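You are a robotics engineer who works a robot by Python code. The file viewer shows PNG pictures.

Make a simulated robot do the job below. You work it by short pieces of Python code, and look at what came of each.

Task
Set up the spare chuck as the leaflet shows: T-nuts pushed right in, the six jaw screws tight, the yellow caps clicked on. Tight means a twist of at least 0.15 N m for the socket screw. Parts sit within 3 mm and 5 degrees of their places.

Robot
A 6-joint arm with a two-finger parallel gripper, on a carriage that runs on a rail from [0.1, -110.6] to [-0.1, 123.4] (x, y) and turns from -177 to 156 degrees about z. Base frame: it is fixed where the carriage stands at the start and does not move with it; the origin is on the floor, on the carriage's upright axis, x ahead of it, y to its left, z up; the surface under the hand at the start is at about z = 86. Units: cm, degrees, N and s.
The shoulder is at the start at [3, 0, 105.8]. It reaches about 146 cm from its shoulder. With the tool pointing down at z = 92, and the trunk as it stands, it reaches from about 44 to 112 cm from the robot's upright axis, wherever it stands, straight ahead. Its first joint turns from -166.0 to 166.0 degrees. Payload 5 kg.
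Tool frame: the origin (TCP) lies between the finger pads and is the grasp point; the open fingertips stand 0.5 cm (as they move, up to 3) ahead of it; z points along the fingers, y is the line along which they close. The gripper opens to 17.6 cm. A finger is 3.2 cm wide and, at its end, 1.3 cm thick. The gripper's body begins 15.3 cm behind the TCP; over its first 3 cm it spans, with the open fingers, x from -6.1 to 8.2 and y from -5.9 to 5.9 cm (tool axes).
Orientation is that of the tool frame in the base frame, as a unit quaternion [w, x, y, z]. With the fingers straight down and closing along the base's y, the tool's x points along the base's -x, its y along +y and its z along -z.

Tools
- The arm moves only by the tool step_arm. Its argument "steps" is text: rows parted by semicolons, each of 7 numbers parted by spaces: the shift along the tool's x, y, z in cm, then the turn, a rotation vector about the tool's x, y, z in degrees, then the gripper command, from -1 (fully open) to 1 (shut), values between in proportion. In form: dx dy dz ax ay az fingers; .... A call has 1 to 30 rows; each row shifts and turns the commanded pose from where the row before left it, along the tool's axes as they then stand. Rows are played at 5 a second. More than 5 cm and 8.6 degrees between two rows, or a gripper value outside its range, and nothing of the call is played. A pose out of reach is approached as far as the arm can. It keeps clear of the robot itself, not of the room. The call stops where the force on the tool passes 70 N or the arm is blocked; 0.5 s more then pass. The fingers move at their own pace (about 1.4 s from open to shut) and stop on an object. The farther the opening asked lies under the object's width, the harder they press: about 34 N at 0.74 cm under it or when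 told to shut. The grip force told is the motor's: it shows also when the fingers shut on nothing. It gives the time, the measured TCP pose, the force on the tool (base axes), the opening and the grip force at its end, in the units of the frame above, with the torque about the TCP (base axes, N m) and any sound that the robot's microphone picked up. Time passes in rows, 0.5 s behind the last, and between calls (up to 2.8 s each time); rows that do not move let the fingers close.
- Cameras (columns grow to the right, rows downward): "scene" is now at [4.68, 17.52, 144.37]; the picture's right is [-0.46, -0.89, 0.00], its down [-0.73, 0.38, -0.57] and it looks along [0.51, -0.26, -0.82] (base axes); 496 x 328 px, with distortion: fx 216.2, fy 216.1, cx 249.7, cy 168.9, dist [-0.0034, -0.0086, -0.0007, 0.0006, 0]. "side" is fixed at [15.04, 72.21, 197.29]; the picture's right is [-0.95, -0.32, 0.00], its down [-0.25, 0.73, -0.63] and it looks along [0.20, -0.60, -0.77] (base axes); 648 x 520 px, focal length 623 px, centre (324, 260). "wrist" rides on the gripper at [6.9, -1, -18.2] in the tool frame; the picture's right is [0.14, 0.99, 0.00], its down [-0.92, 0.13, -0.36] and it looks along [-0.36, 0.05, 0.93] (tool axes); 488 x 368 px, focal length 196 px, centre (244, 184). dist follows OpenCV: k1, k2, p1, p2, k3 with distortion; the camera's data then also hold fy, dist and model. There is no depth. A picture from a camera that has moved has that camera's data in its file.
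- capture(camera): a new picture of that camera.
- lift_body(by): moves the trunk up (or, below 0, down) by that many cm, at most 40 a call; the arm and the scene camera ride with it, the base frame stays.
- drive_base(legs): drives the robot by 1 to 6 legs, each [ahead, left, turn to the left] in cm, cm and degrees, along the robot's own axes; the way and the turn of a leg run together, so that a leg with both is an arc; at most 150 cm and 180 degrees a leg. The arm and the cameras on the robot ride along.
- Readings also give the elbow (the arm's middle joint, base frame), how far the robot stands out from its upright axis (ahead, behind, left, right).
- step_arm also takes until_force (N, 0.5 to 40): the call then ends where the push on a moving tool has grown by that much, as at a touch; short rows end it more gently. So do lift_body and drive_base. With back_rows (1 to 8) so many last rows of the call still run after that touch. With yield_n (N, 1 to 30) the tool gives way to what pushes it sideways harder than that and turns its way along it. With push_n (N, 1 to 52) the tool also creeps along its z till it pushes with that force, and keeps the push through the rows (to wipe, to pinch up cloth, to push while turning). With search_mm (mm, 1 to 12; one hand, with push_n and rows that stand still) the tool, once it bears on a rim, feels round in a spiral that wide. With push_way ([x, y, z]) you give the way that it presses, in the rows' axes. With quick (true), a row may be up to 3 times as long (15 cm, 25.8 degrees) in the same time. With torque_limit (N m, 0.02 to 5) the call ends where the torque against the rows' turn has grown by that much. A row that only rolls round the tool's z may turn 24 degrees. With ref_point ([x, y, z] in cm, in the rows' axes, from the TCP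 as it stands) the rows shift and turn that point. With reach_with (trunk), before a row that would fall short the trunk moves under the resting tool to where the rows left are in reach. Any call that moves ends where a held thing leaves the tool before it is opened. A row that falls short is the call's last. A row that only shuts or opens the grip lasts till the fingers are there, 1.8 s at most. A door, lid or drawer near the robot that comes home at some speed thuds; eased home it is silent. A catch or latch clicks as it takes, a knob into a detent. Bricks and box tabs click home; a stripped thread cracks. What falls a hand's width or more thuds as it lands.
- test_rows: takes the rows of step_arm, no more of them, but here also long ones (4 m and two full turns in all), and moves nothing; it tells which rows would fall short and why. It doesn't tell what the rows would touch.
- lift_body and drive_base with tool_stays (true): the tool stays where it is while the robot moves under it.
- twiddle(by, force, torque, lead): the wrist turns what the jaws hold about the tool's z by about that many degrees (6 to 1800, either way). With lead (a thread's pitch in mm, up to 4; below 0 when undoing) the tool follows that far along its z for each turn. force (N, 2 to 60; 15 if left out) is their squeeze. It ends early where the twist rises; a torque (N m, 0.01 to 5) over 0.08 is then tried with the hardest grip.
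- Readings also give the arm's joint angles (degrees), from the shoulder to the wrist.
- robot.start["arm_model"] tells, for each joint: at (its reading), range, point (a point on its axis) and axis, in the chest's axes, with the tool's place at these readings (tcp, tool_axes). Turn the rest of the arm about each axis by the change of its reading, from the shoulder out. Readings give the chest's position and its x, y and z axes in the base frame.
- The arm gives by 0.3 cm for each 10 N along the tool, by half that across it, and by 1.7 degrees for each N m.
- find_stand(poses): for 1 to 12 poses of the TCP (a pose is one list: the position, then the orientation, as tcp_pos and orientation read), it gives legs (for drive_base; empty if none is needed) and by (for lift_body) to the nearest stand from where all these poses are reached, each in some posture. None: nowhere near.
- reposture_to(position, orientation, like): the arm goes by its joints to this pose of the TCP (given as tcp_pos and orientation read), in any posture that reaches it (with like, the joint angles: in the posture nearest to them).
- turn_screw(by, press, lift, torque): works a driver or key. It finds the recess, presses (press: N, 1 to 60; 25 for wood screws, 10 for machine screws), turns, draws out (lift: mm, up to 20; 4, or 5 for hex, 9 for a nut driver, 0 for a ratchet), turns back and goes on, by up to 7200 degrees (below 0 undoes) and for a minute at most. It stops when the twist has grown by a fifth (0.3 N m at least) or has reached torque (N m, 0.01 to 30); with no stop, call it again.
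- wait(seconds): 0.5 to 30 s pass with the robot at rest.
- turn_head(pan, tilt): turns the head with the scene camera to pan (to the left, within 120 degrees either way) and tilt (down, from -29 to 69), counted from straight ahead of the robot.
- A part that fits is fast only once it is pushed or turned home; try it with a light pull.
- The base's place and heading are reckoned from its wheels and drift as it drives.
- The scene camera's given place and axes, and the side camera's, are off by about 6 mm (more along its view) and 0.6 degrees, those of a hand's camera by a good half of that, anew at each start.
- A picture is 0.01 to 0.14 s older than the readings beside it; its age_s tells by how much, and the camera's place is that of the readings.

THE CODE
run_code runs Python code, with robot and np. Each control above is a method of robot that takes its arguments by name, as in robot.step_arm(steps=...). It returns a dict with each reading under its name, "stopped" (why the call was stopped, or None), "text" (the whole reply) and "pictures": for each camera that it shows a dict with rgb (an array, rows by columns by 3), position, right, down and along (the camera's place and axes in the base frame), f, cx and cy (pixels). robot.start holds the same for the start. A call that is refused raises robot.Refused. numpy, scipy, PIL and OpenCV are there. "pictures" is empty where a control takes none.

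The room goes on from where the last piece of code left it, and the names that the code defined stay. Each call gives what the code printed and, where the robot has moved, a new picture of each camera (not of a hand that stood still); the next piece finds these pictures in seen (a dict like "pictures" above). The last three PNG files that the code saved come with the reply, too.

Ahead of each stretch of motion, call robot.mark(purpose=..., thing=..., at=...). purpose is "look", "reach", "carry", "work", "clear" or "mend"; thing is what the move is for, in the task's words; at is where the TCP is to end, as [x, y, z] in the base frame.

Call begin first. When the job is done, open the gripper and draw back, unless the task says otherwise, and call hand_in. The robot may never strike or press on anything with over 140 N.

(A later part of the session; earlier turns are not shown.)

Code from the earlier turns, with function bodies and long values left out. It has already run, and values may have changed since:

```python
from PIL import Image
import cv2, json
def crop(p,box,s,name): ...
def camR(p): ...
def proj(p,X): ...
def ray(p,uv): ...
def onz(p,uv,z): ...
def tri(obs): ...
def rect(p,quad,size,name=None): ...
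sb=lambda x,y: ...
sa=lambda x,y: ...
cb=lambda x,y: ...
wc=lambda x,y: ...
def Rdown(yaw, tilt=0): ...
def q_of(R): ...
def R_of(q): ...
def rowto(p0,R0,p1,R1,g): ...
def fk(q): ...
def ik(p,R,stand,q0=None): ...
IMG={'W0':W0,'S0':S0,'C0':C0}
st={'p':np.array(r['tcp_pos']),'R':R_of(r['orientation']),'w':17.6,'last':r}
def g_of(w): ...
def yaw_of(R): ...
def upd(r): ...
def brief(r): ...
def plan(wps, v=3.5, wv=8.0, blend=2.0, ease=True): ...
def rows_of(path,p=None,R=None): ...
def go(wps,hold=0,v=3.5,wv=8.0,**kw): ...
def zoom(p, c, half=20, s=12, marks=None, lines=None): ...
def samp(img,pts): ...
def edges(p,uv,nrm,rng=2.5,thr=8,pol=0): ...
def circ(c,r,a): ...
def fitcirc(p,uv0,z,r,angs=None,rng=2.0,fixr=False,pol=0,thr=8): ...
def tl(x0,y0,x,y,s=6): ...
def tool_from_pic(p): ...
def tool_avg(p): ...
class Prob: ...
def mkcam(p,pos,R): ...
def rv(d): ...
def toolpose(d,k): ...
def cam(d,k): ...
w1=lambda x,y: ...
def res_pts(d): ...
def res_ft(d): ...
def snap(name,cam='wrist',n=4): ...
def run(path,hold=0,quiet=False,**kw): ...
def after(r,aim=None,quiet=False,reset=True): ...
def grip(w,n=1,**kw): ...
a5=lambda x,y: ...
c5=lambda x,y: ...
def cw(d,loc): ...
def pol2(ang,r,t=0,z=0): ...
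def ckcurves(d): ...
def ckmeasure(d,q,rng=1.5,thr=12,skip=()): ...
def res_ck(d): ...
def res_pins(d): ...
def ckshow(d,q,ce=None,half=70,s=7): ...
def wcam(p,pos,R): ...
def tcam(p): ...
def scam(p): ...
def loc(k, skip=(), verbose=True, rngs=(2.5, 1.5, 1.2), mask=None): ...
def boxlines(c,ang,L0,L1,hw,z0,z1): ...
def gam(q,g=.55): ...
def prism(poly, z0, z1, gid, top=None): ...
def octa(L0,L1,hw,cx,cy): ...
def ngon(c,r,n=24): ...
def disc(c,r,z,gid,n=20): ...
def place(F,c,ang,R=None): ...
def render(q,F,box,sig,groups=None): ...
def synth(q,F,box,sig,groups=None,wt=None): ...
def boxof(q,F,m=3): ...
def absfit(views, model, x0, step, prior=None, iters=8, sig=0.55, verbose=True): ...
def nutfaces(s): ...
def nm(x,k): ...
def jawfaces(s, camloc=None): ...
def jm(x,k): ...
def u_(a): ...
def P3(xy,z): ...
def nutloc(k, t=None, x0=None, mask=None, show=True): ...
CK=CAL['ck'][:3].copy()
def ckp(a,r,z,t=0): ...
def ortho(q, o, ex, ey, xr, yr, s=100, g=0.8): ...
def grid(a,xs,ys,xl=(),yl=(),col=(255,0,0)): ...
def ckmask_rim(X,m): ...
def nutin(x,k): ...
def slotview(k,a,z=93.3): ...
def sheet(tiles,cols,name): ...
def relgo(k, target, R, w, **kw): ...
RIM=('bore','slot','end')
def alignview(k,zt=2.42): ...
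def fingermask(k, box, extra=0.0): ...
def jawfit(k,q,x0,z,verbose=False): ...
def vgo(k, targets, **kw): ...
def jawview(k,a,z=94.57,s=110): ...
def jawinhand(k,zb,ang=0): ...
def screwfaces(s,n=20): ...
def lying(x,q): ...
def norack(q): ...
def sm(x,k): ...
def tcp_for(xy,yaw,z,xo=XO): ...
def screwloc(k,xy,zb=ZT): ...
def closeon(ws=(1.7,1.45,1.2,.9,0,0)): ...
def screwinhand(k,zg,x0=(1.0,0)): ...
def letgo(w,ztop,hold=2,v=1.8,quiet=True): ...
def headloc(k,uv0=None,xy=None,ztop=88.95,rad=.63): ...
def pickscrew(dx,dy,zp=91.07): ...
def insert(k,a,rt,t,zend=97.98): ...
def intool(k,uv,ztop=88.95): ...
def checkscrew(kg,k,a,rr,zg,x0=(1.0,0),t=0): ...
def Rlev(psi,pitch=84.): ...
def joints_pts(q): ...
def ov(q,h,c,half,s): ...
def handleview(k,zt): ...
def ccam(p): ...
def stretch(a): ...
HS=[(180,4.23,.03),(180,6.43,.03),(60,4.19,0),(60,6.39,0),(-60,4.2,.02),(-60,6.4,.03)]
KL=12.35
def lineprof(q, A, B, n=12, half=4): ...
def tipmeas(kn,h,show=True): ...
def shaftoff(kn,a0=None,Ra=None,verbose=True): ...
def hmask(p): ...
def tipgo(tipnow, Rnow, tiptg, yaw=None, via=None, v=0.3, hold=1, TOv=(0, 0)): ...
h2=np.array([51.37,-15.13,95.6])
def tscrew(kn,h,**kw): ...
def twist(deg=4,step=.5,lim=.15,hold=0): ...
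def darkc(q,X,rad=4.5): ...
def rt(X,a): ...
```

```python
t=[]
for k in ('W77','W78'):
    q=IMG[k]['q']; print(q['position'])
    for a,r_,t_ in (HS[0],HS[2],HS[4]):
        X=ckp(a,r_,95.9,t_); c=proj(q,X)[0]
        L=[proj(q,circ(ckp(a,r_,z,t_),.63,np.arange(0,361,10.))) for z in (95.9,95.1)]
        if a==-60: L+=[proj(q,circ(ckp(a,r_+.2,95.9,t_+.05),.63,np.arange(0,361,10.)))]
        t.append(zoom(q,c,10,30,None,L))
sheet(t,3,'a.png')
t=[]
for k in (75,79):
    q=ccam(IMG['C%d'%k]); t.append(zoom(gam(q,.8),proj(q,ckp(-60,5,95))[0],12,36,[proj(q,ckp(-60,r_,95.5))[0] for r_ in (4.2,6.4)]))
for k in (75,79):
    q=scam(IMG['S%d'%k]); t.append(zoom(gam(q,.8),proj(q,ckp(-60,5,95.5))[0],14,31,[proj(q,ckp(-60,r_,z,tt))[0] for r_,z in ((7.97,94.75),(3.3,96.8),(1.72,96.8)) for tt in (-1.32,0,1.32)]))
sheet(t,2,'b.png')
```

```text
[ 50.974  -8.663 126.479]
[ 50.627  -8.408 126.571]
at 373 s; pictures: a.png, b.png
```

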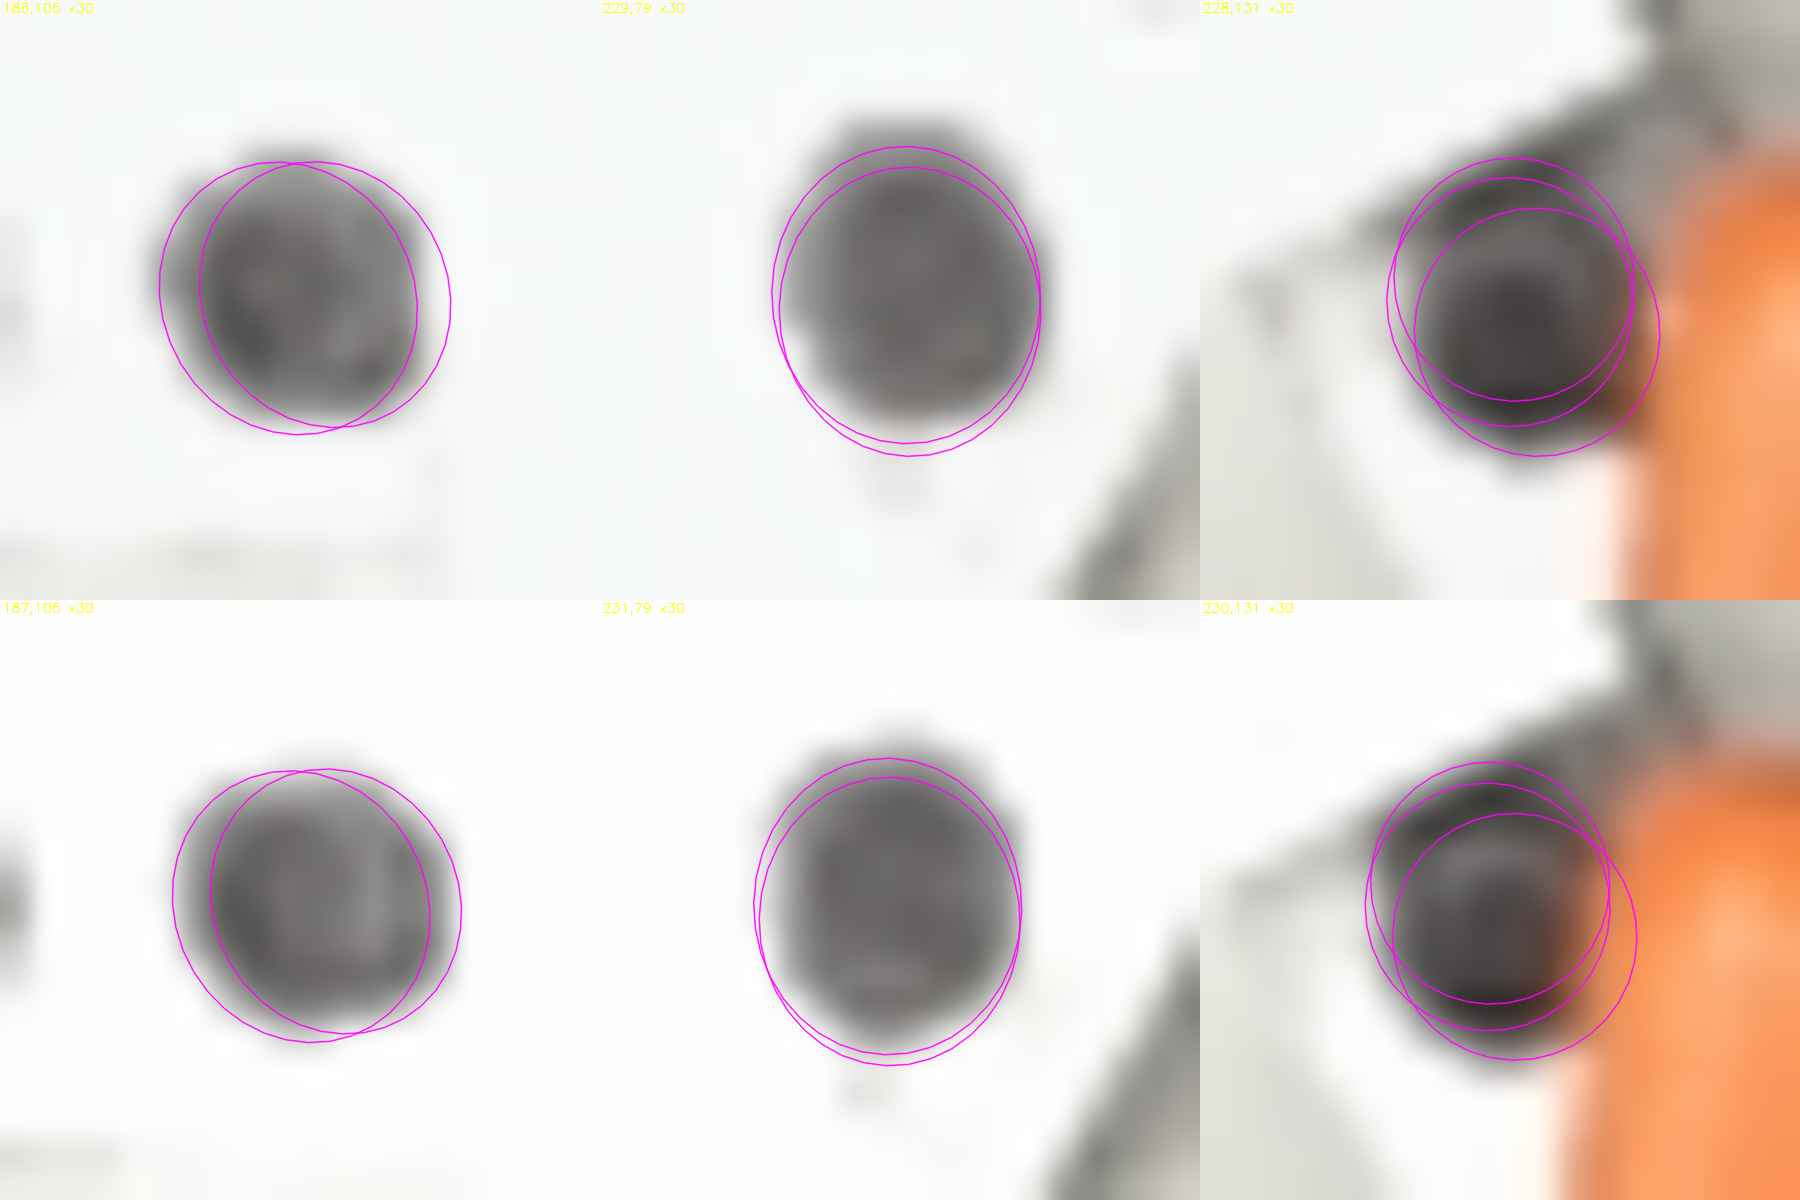

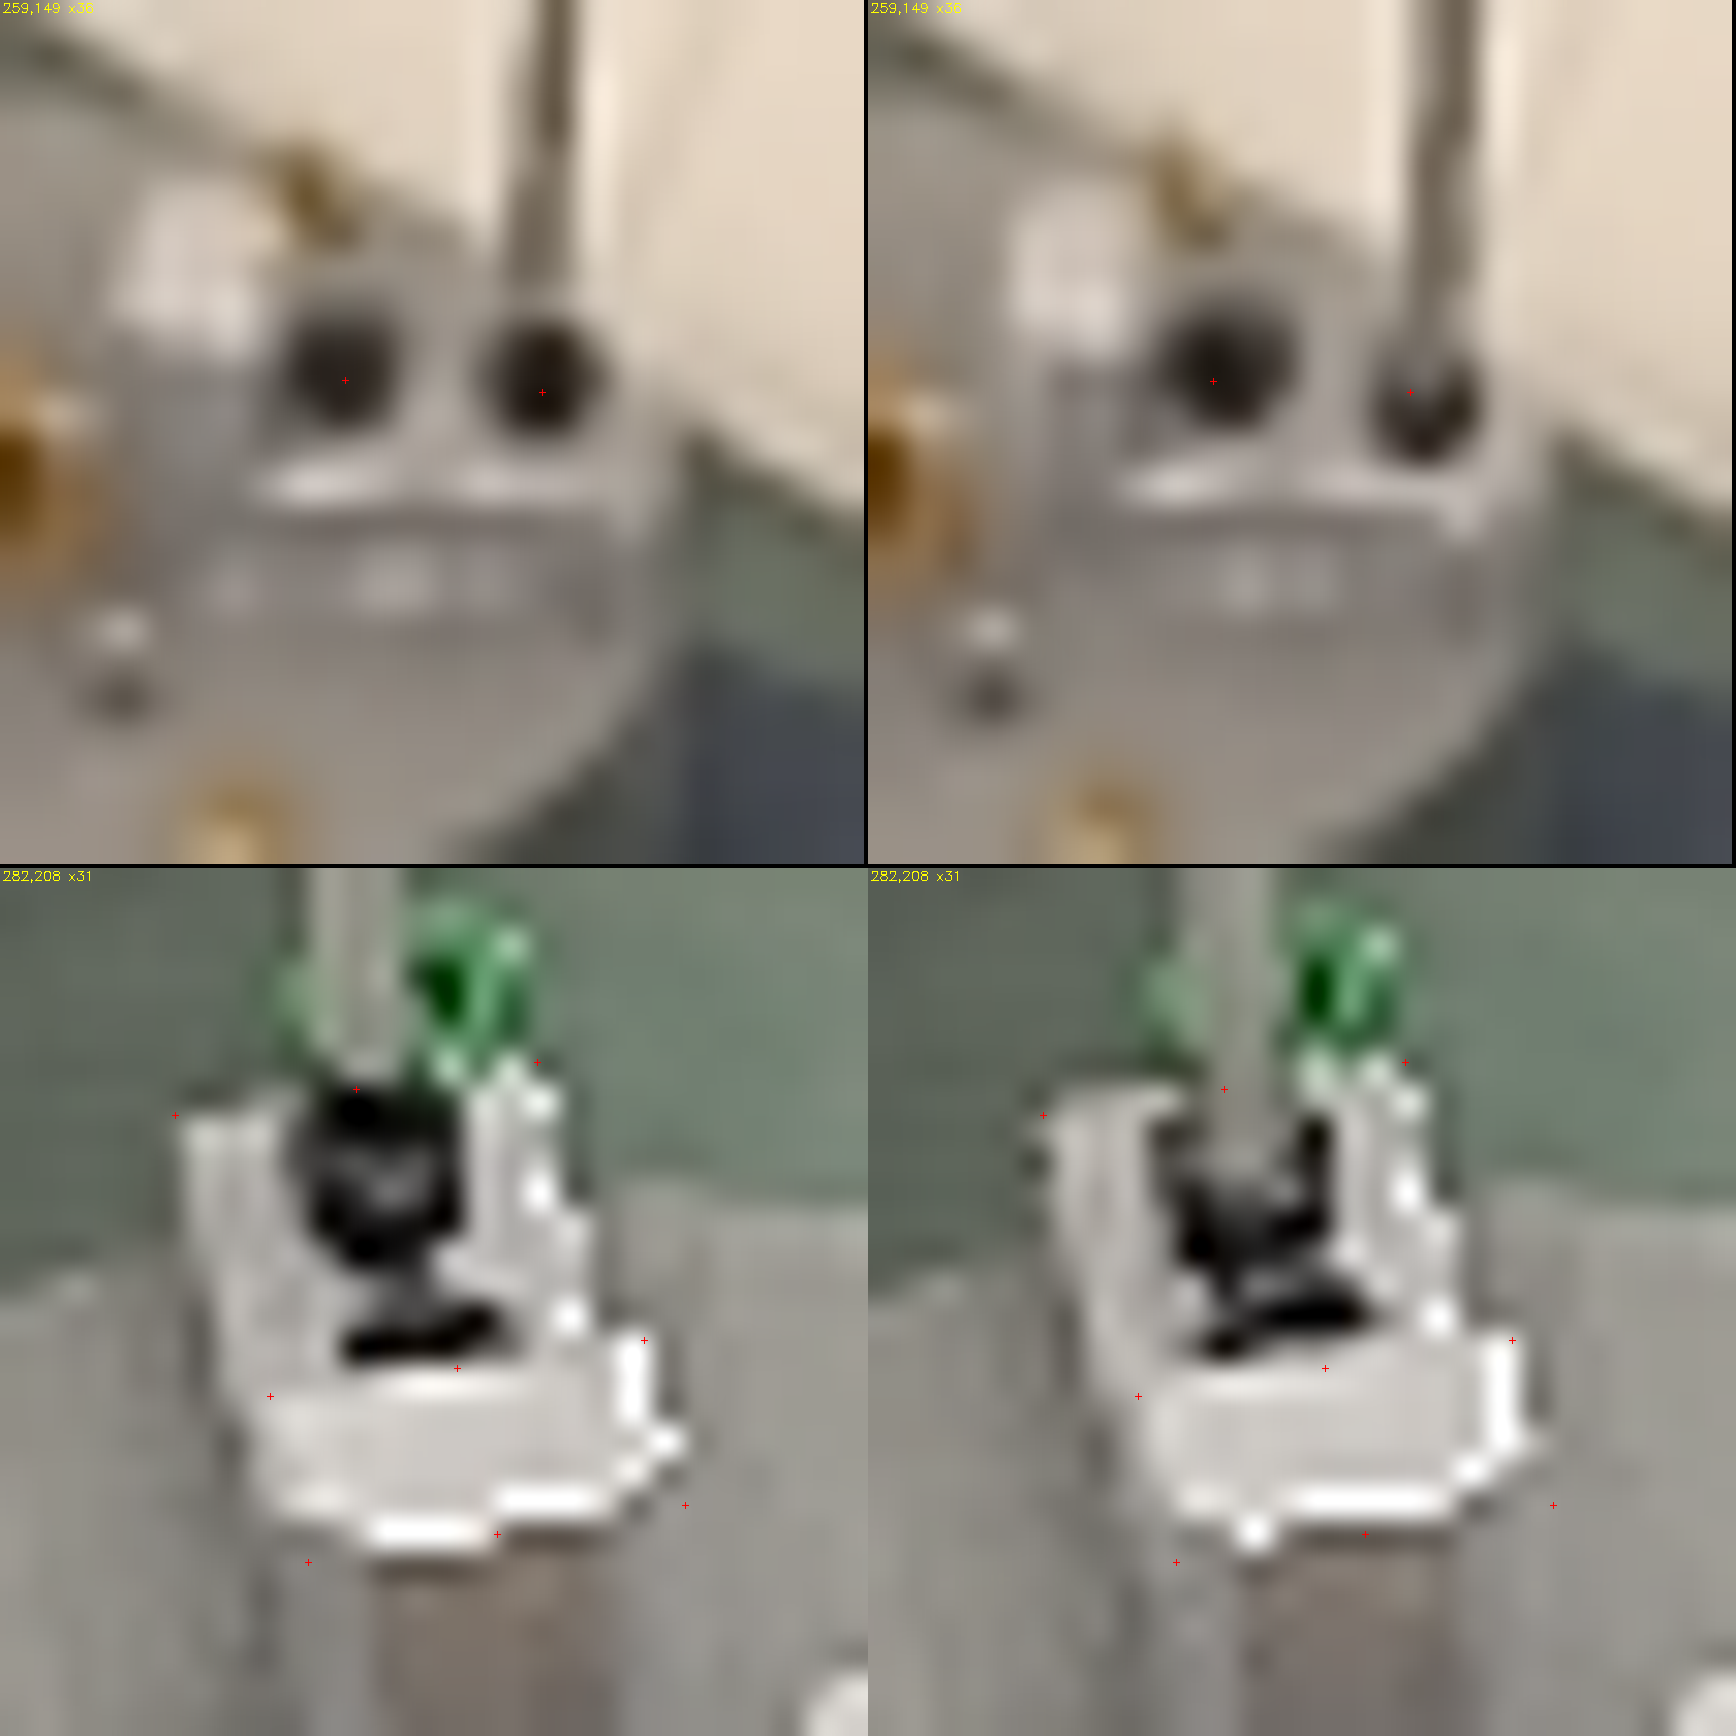

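```python
robot.mark(purpose='mend',thing='T-nut that slid out a little: ease the screw, push it right in',at=[51.3,-14.9,107.5])
y0=yaw_of(st['R']); d=30-y0; print(y0,d)
wt=np.array([.25,.5,1,1,1,1,1,1,.5]); wt=wt/wt.sum()*d
rows=['0 0 0 0 0 %.3f 1'%-x for x in wt]+['0 0.11 0 0 0 0 1']*3+['0 0 0 0 0 0 1']*3
r=robot.step_arm(steps='; '.join(rows),ref_point=[-.08,.04,KL]); after(r); print([l for l in r['text'].split('\n') if l.split(':')[0] not in r])
tipmeas(81,ckp(-60,6.4,95.45))
for k in (75,79,81):
    q=ccam(IMG['C%d'%k]); print(k,[np.round(darkc(q,ckp(a,r_,95.55),2.2)-proj(q,ckp(a,r_,95.55,t_))[0],2) for a,r_,t_ in (HS[0],HS[1],HS[4])])
t=[]
for k in (75,79,81):
    q=scam(IMG['S%d'%k]); t.append(zoom(gam(q,.8),proj(q,ckp(-60,5,95.5))[0],14,22,[proj(q,ckp(-60,r_,z,tt))[0] for r_,z in ((7.97,94.75),(3.3,96.8),(1.72,96.8)) for tt in (-1.32,0,1.32)]))
sheet(t,3,'b.png')
```

```text
-85.22530950302 115.22530950302
t 375.6 p [51.32, -15.11, 107.72] yaw 30.27 z [0.002, -0.008, -1.0] F [0.3, 0.1, 0.7] M [-0.19, -0.09, 0.01] w 1.8 gf 31.3 stop None
   | mean force: [0.54, -0.83, 0.14]
   | joints allow a turn about the tool's z of: [150.0, -180.0]
   avg [ 51.33 -15.04 107.63]
[]
W81 pose [ 51.239 -15.051 107.574] e [-0.099 -0.004 -0.053 -0.009  0.004  0.002] n 69 med 0.1 vs cmd [-0.095 -0.009 -0.052] [0.035 0.037 0.008]
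tip [ 51.231 -15.072  95.224] tip-head [-0.079  0.018 -0.226]
75 [array([ 0.17, -0.48]), array([-0.19, -0.32]), array([-0.19, -0.14])]
79 [array([ 0.14, -0.45]), array([-0.18, -0.37]), array([ 0.31, -0.23])]
81 [array([ 0.13, -0.5 ]), array([-0.28, -0.32]), array([-0.19, -0.18])]
at 376 s; pictures: scene, wrist, side, a.png, b.png
```

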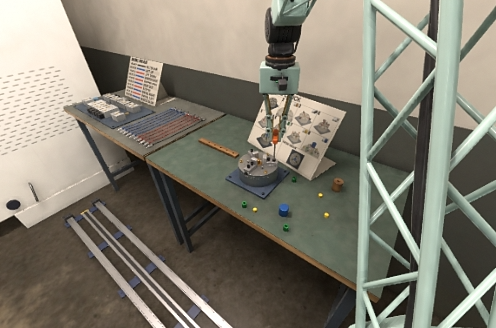

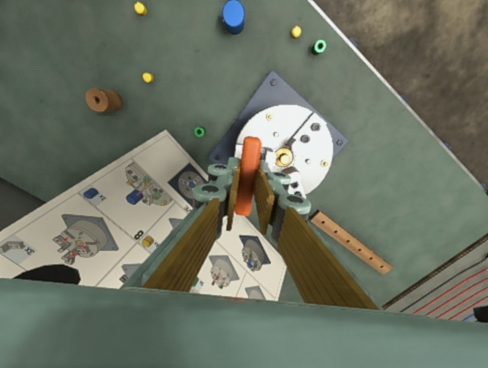

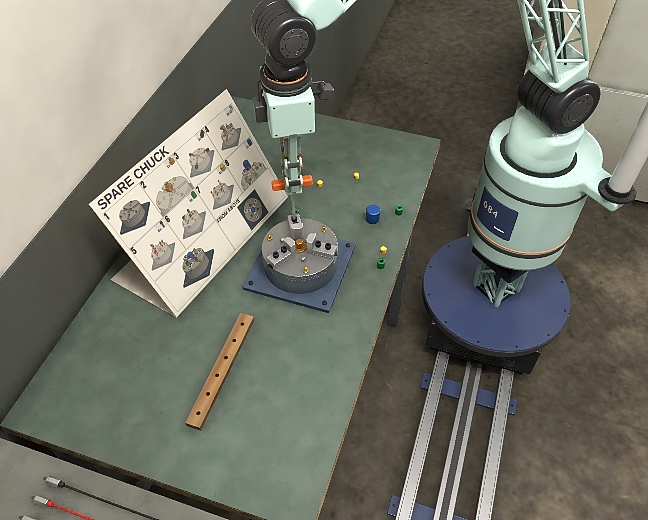

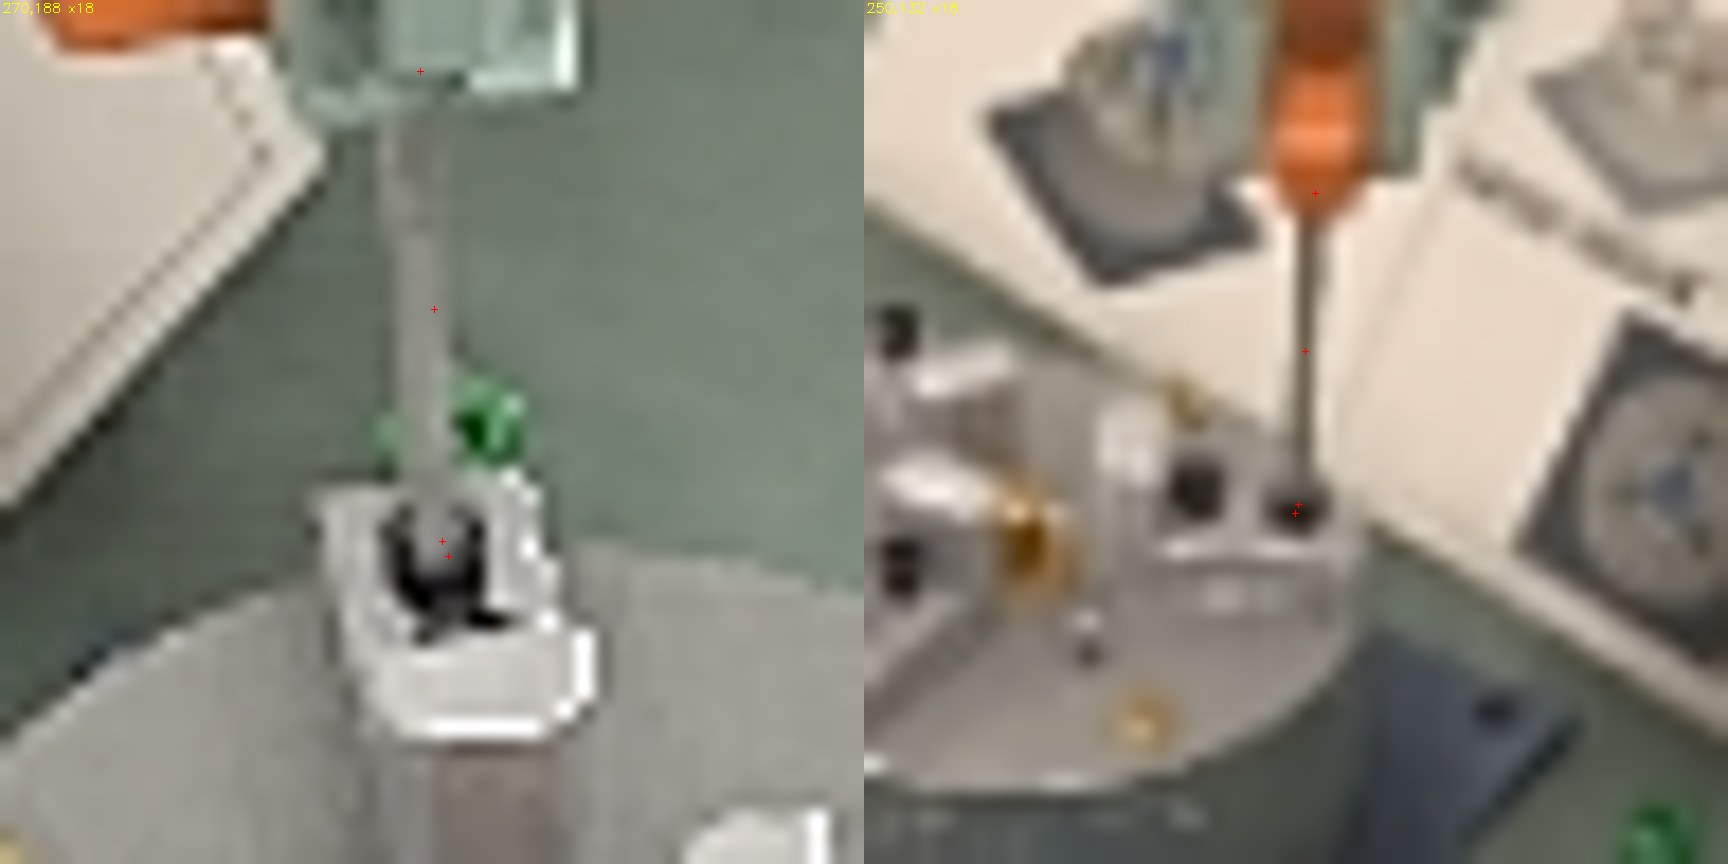

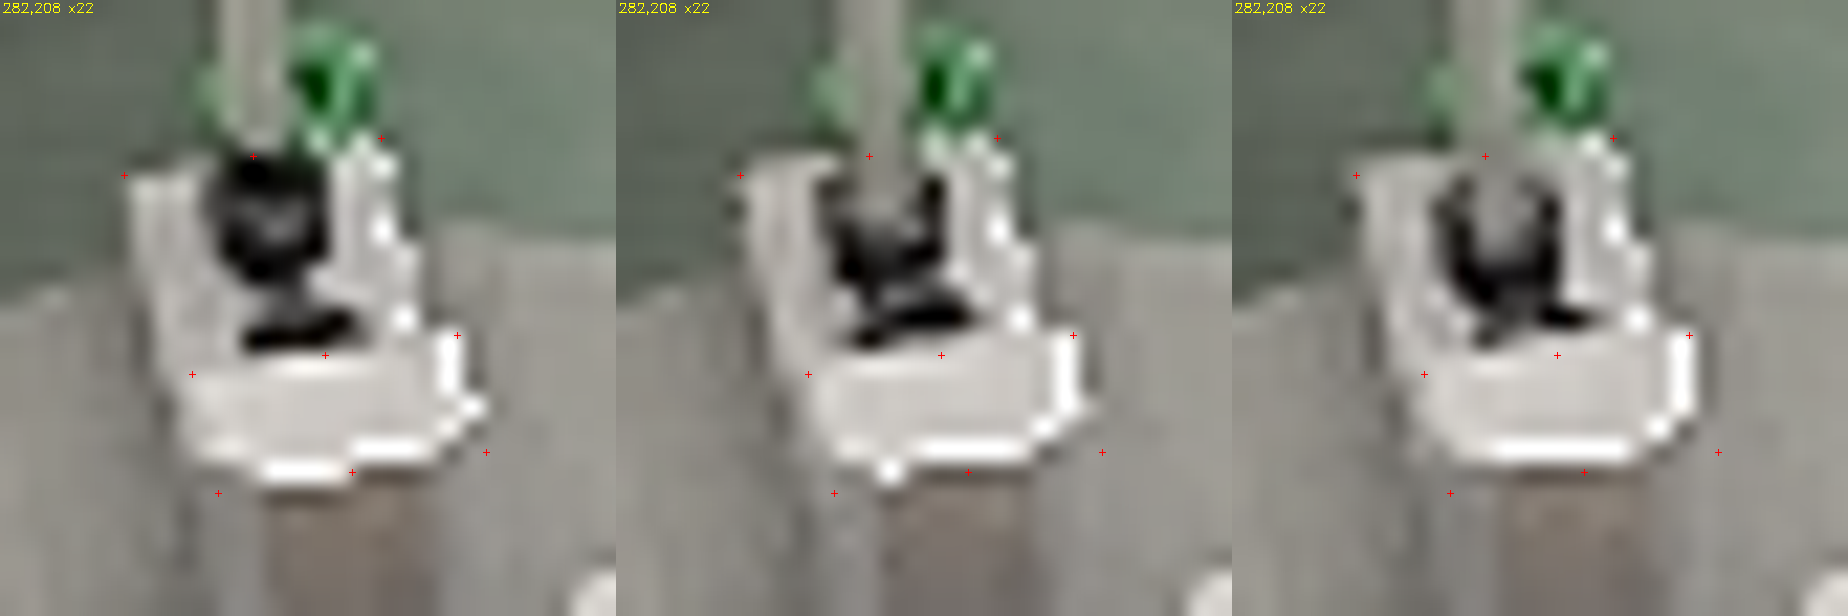

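```python
t=[]
for k in (75,79,81):
    q=ccam(IMG['C%d'%k]); a=zoom(q,proj(q,ckp(-60,4.5,95))[0],13,24,[proj(q,ckp(-60,r_,95.5))[0] for r_ in (4.2,6.4)]+[proj(q,ckp(-60,r_,z,tt))[0] for r_,z in ((7.97,94.75),(3.3,96.8),(1.72,96.8),(7.97,93.2)) for tt in (-1.32,1.32)]); t.append(np.clip((a.astype(float)-70)*1.7,0,255).astype(np.uint8))
for k in (75,79,81):
    q=scam(IMG['S%d'%k]); c=proj(q,ckp(-60,4.2,95.5))[0]; x0,y0=int(c[0]-15),int(c[1]-15); t.append(cv2.resize(q['rgb'][y0:y0+31,x0:x0+31],(620,620),interpolation=cv2.INTER_NEAREST))
sheet(t,3,'b.png')
Image.fromarray(IMG['W81']['rgb']).crop((220,90,350,220)).resize((1040,1040),Image.BICUBIC).save('a.png')
```

```text
at 376 s; pictures: b.png, a.png
```

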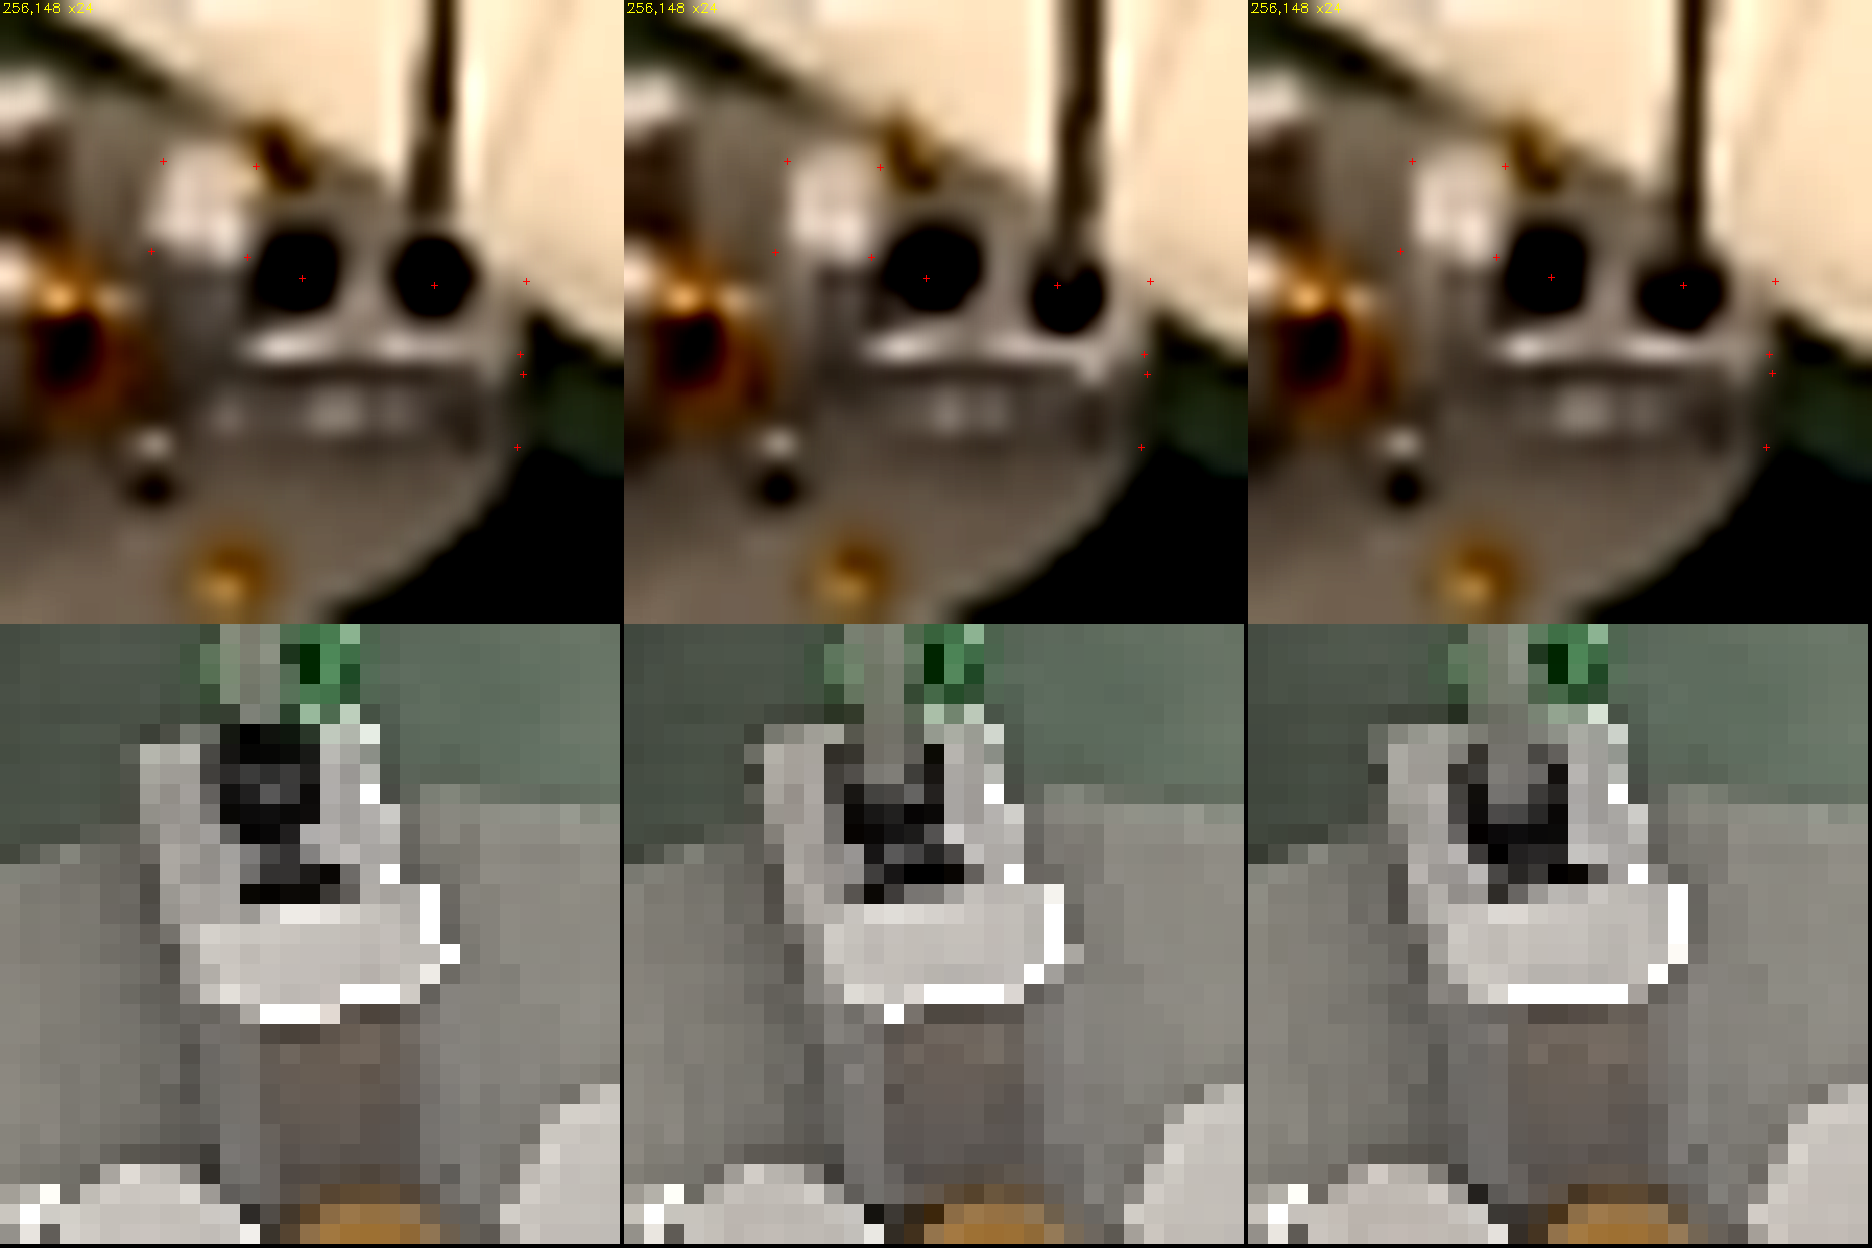

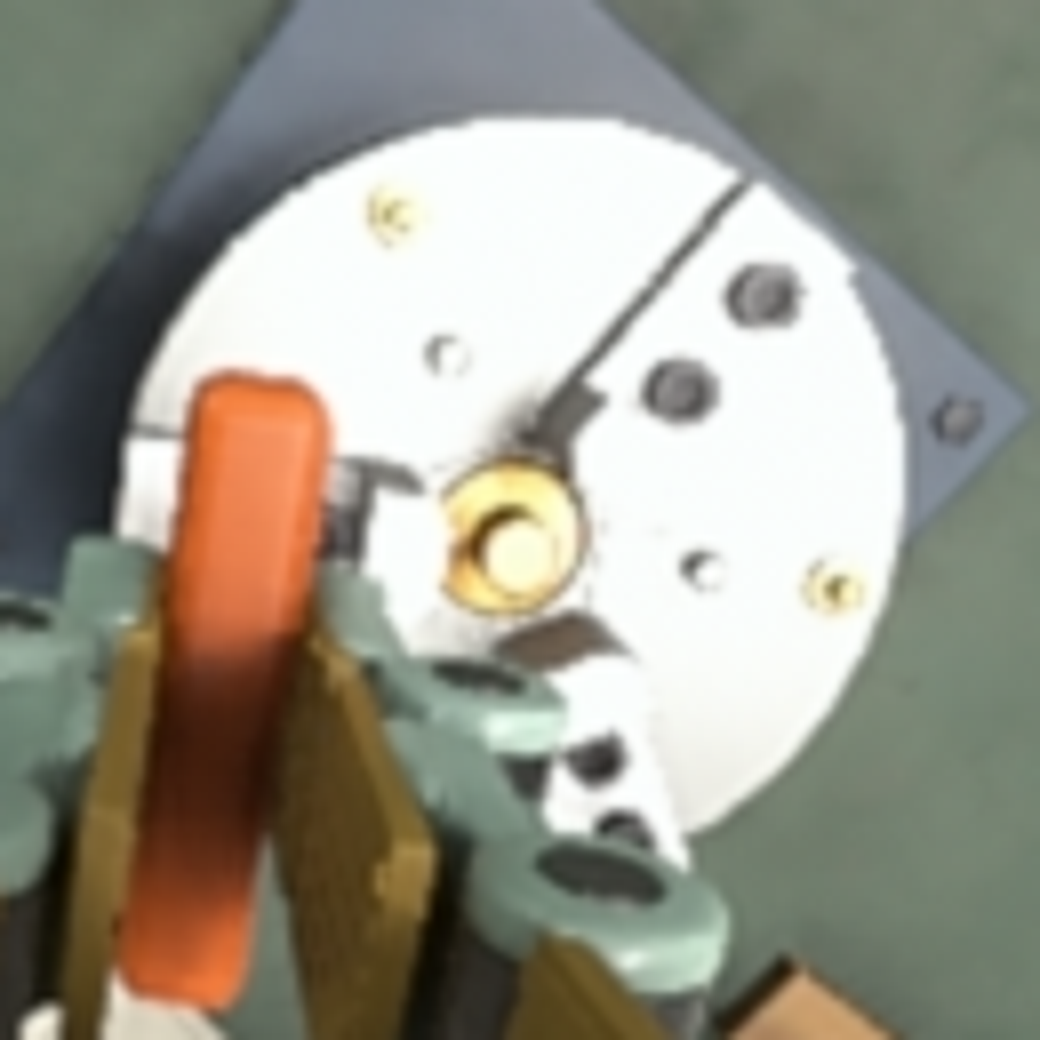

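```python
sheet([jawview('W81',-60,96.8,100),jawview('W81',-60,94.75,100),jawview('W81',180,96.8,100),jawview('W81',180,94.75,100)],4,'b.png')
print(IMG['W81']['q']['position'])
ks=[k for k in IMG if k[0]=='W' and 'q' in IMG[k]]; print(ks[-30:])
```

```text
[ 46.097 -19.52  125.673]
['W40', 'W42', 'W43', 'W44', 'W45', 'W47', 'W48', 'W49', 'W51', 'W52', 'W53', 'W55', 'W56', 'W57', 'W59', 'W60', 'W61', 'W62', 'W63', 'W66', 'W67', 'W68', 'W70', 'W75', 'W76', 'W77', 'W78', 'W79', 'W80', 'W81']
at 376 s; pictures: b.png
```

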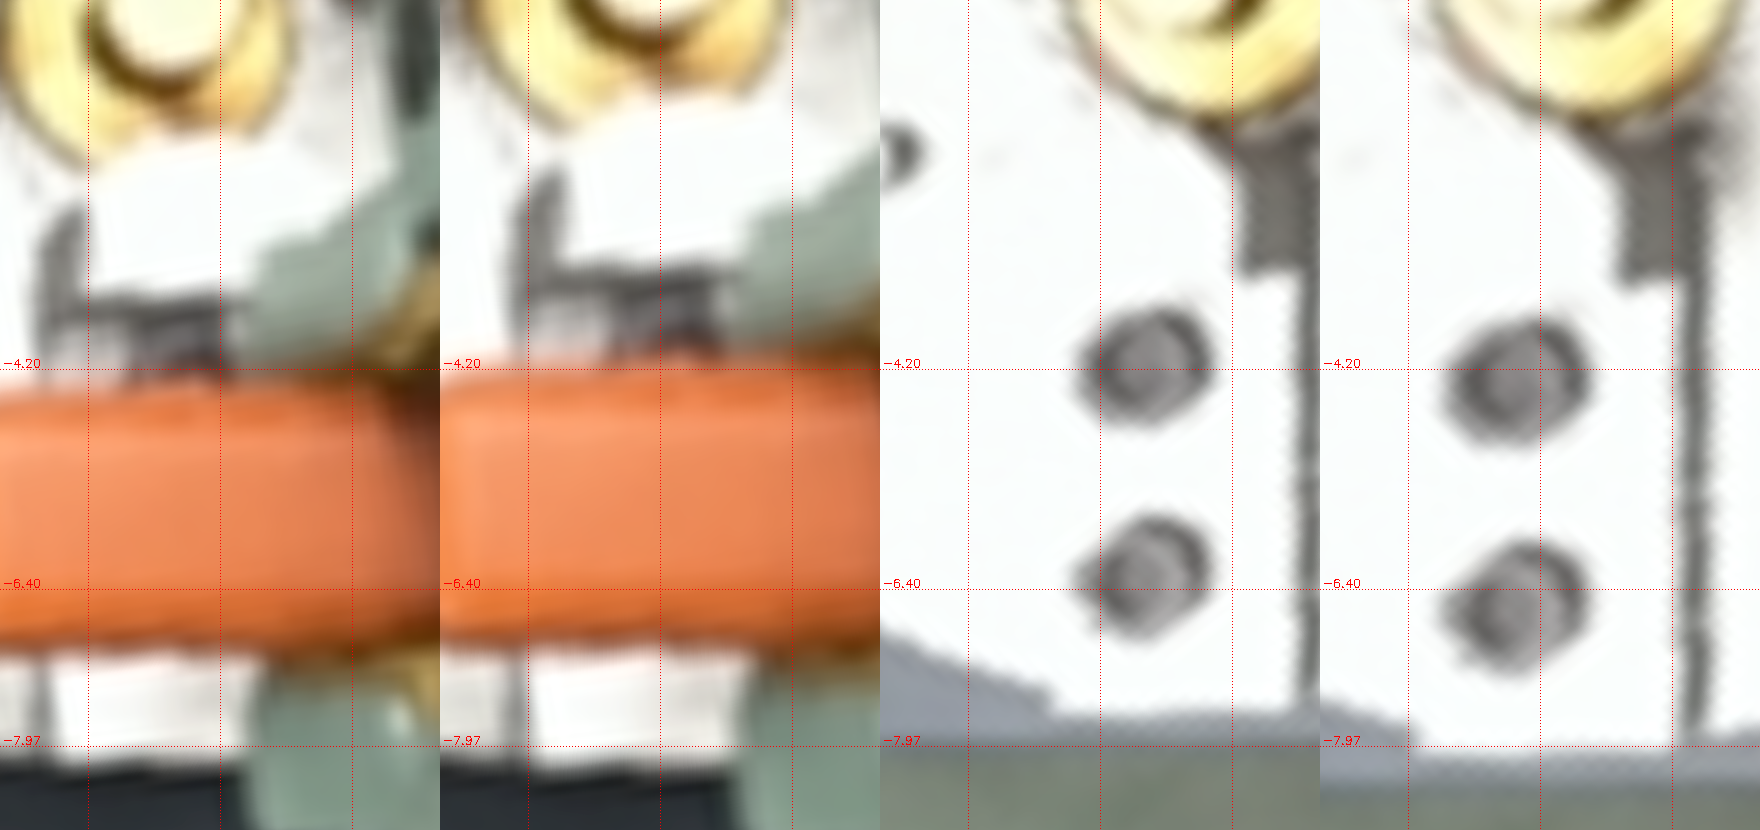

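```python
robot.mark(purpose='work',thing='first jaw screw, with the hex key',at=[51.3,-15.0,107.5])
def turnrows(angs,lim,ref=(-.08,.04)):
    y0=yaw_of(st['R'])
    r=robot.step_arm(steps='; '.join('0 0 0 0 0 %.3f 1'%x for x in angs),ref_point=[ref[0],ref[1],KL],torque_limit=lim)
    after(r,quiet=True); print('turn',r['stopped'],'M',r['moment'],'F',r['wrist_force'],'yaw',y0,'->',yaw_of(st['R']),'p',st['p'],[l for l in r['text'].split('\n') if l.split(':')[0] not in r]); return r
angs=[4,8,14,14,14,14,12,10,7,5,3,2,2,1.5,1.5,1,1,1,1,.7,.7,.7,.7,.7,.7,.7,.7,.7,.7]
print(sum(angs))
r=turnrows(angs,.25)
```

```text
123.0
turn stopped in row 21: the torque grew by the amount asked; the commanded pose is now the measured one M [-0.19, -0.08, 0.03] F [0.8, -1.4, -0.6] yaw 30.287537192217755 -> -84.6689487727231 p [ 51.287 -15.033 107.583] []
at 382 s; pictures: scene, wrist, side
```

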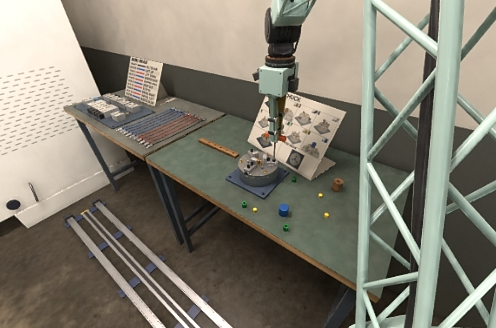

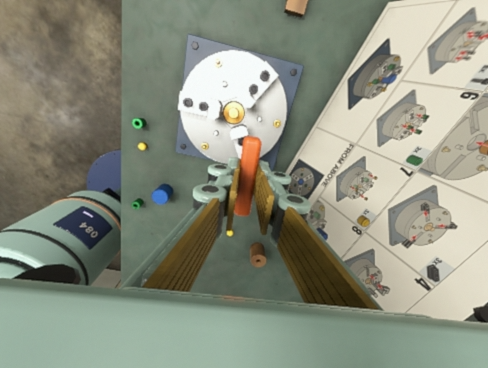

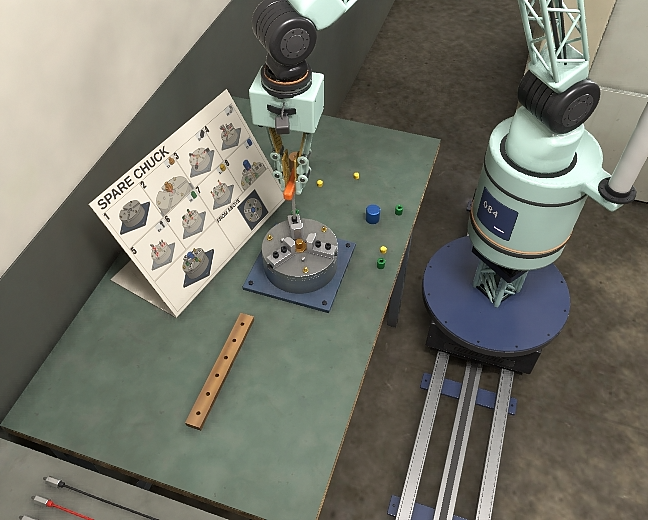

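```python
r=robot.step_arm(steps='0 0 0 0 0 0.6 1; 0 0 0 0 0 0.6 1; 0 0 0 0 0 0.5 1; 0 0 0 0 0 0 1; 0 0 0 0 0 0 1',ref_point=[-.08,.04,KL]); after(r)
tipmeas(82,ckp(-60,6.4,95.45))
sheet([jawview('W82',-60,96.8,100),jawview('W80',-60,96.8,100),jawview('W82',180,96.8,100)],4,'b.png')
for k in (75,79,81,82):
    q=ccam(IMG['C%d'%k]); print(k,[np.round(darkc(q,ckp(a,r_,95.55),2.2)-proj(q,ckp(a,r_,95.55,t_))[0],2) for a,r_,t_ in (HS[0],HS[1],HS[4])])
```

```text
t 383.2 p [51.3, -15.12, 107.69] yaw -86.44 z [0.003, 0.0, -1.0] F [0.3, -0.5, 0.4] M [-0.21, -0.01, 0.25] w 1.8 gf 31.2 stop None
   | mean force: [0.13, 0.8, -0.12]
   | joints allow a turn about the tool's z of: [40.0, -300.0]
   avg [ 51.24 -15.11 107.67]
W82 pose [ 51.3   -14.994 107.57 ] e [ 0.061  0.12  -0.1    0.005 -0.005 -0.003] n 94 med 0.1 vs cmd [ 0.061  0.12  -0.1  ] [ 0.005 -0.005 -0.003]
tip [ 51.371 -15.     95.22 ] tip-head [ 0.061  0.09  -0.23 ]
75 [array([ 0.17, -0.48]), array([-0.19, -0.32]), array([-0.19, -0.14])]
79 [array([ 0.14, -0.45]), array([-0.18, -0.37]), array([ 0.31, -0.23])]
81 [array([ 0.13, -0.5 ]), array([-0.28, -0.32]), array([-0.19, -0.18])]
82 [array([ 0.12, -0.45]), array([-0.18, -0.37]), array([-0.18, -0.27])]
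at 383 s; pictures: scene, wrist, side, a.png, b.png
```

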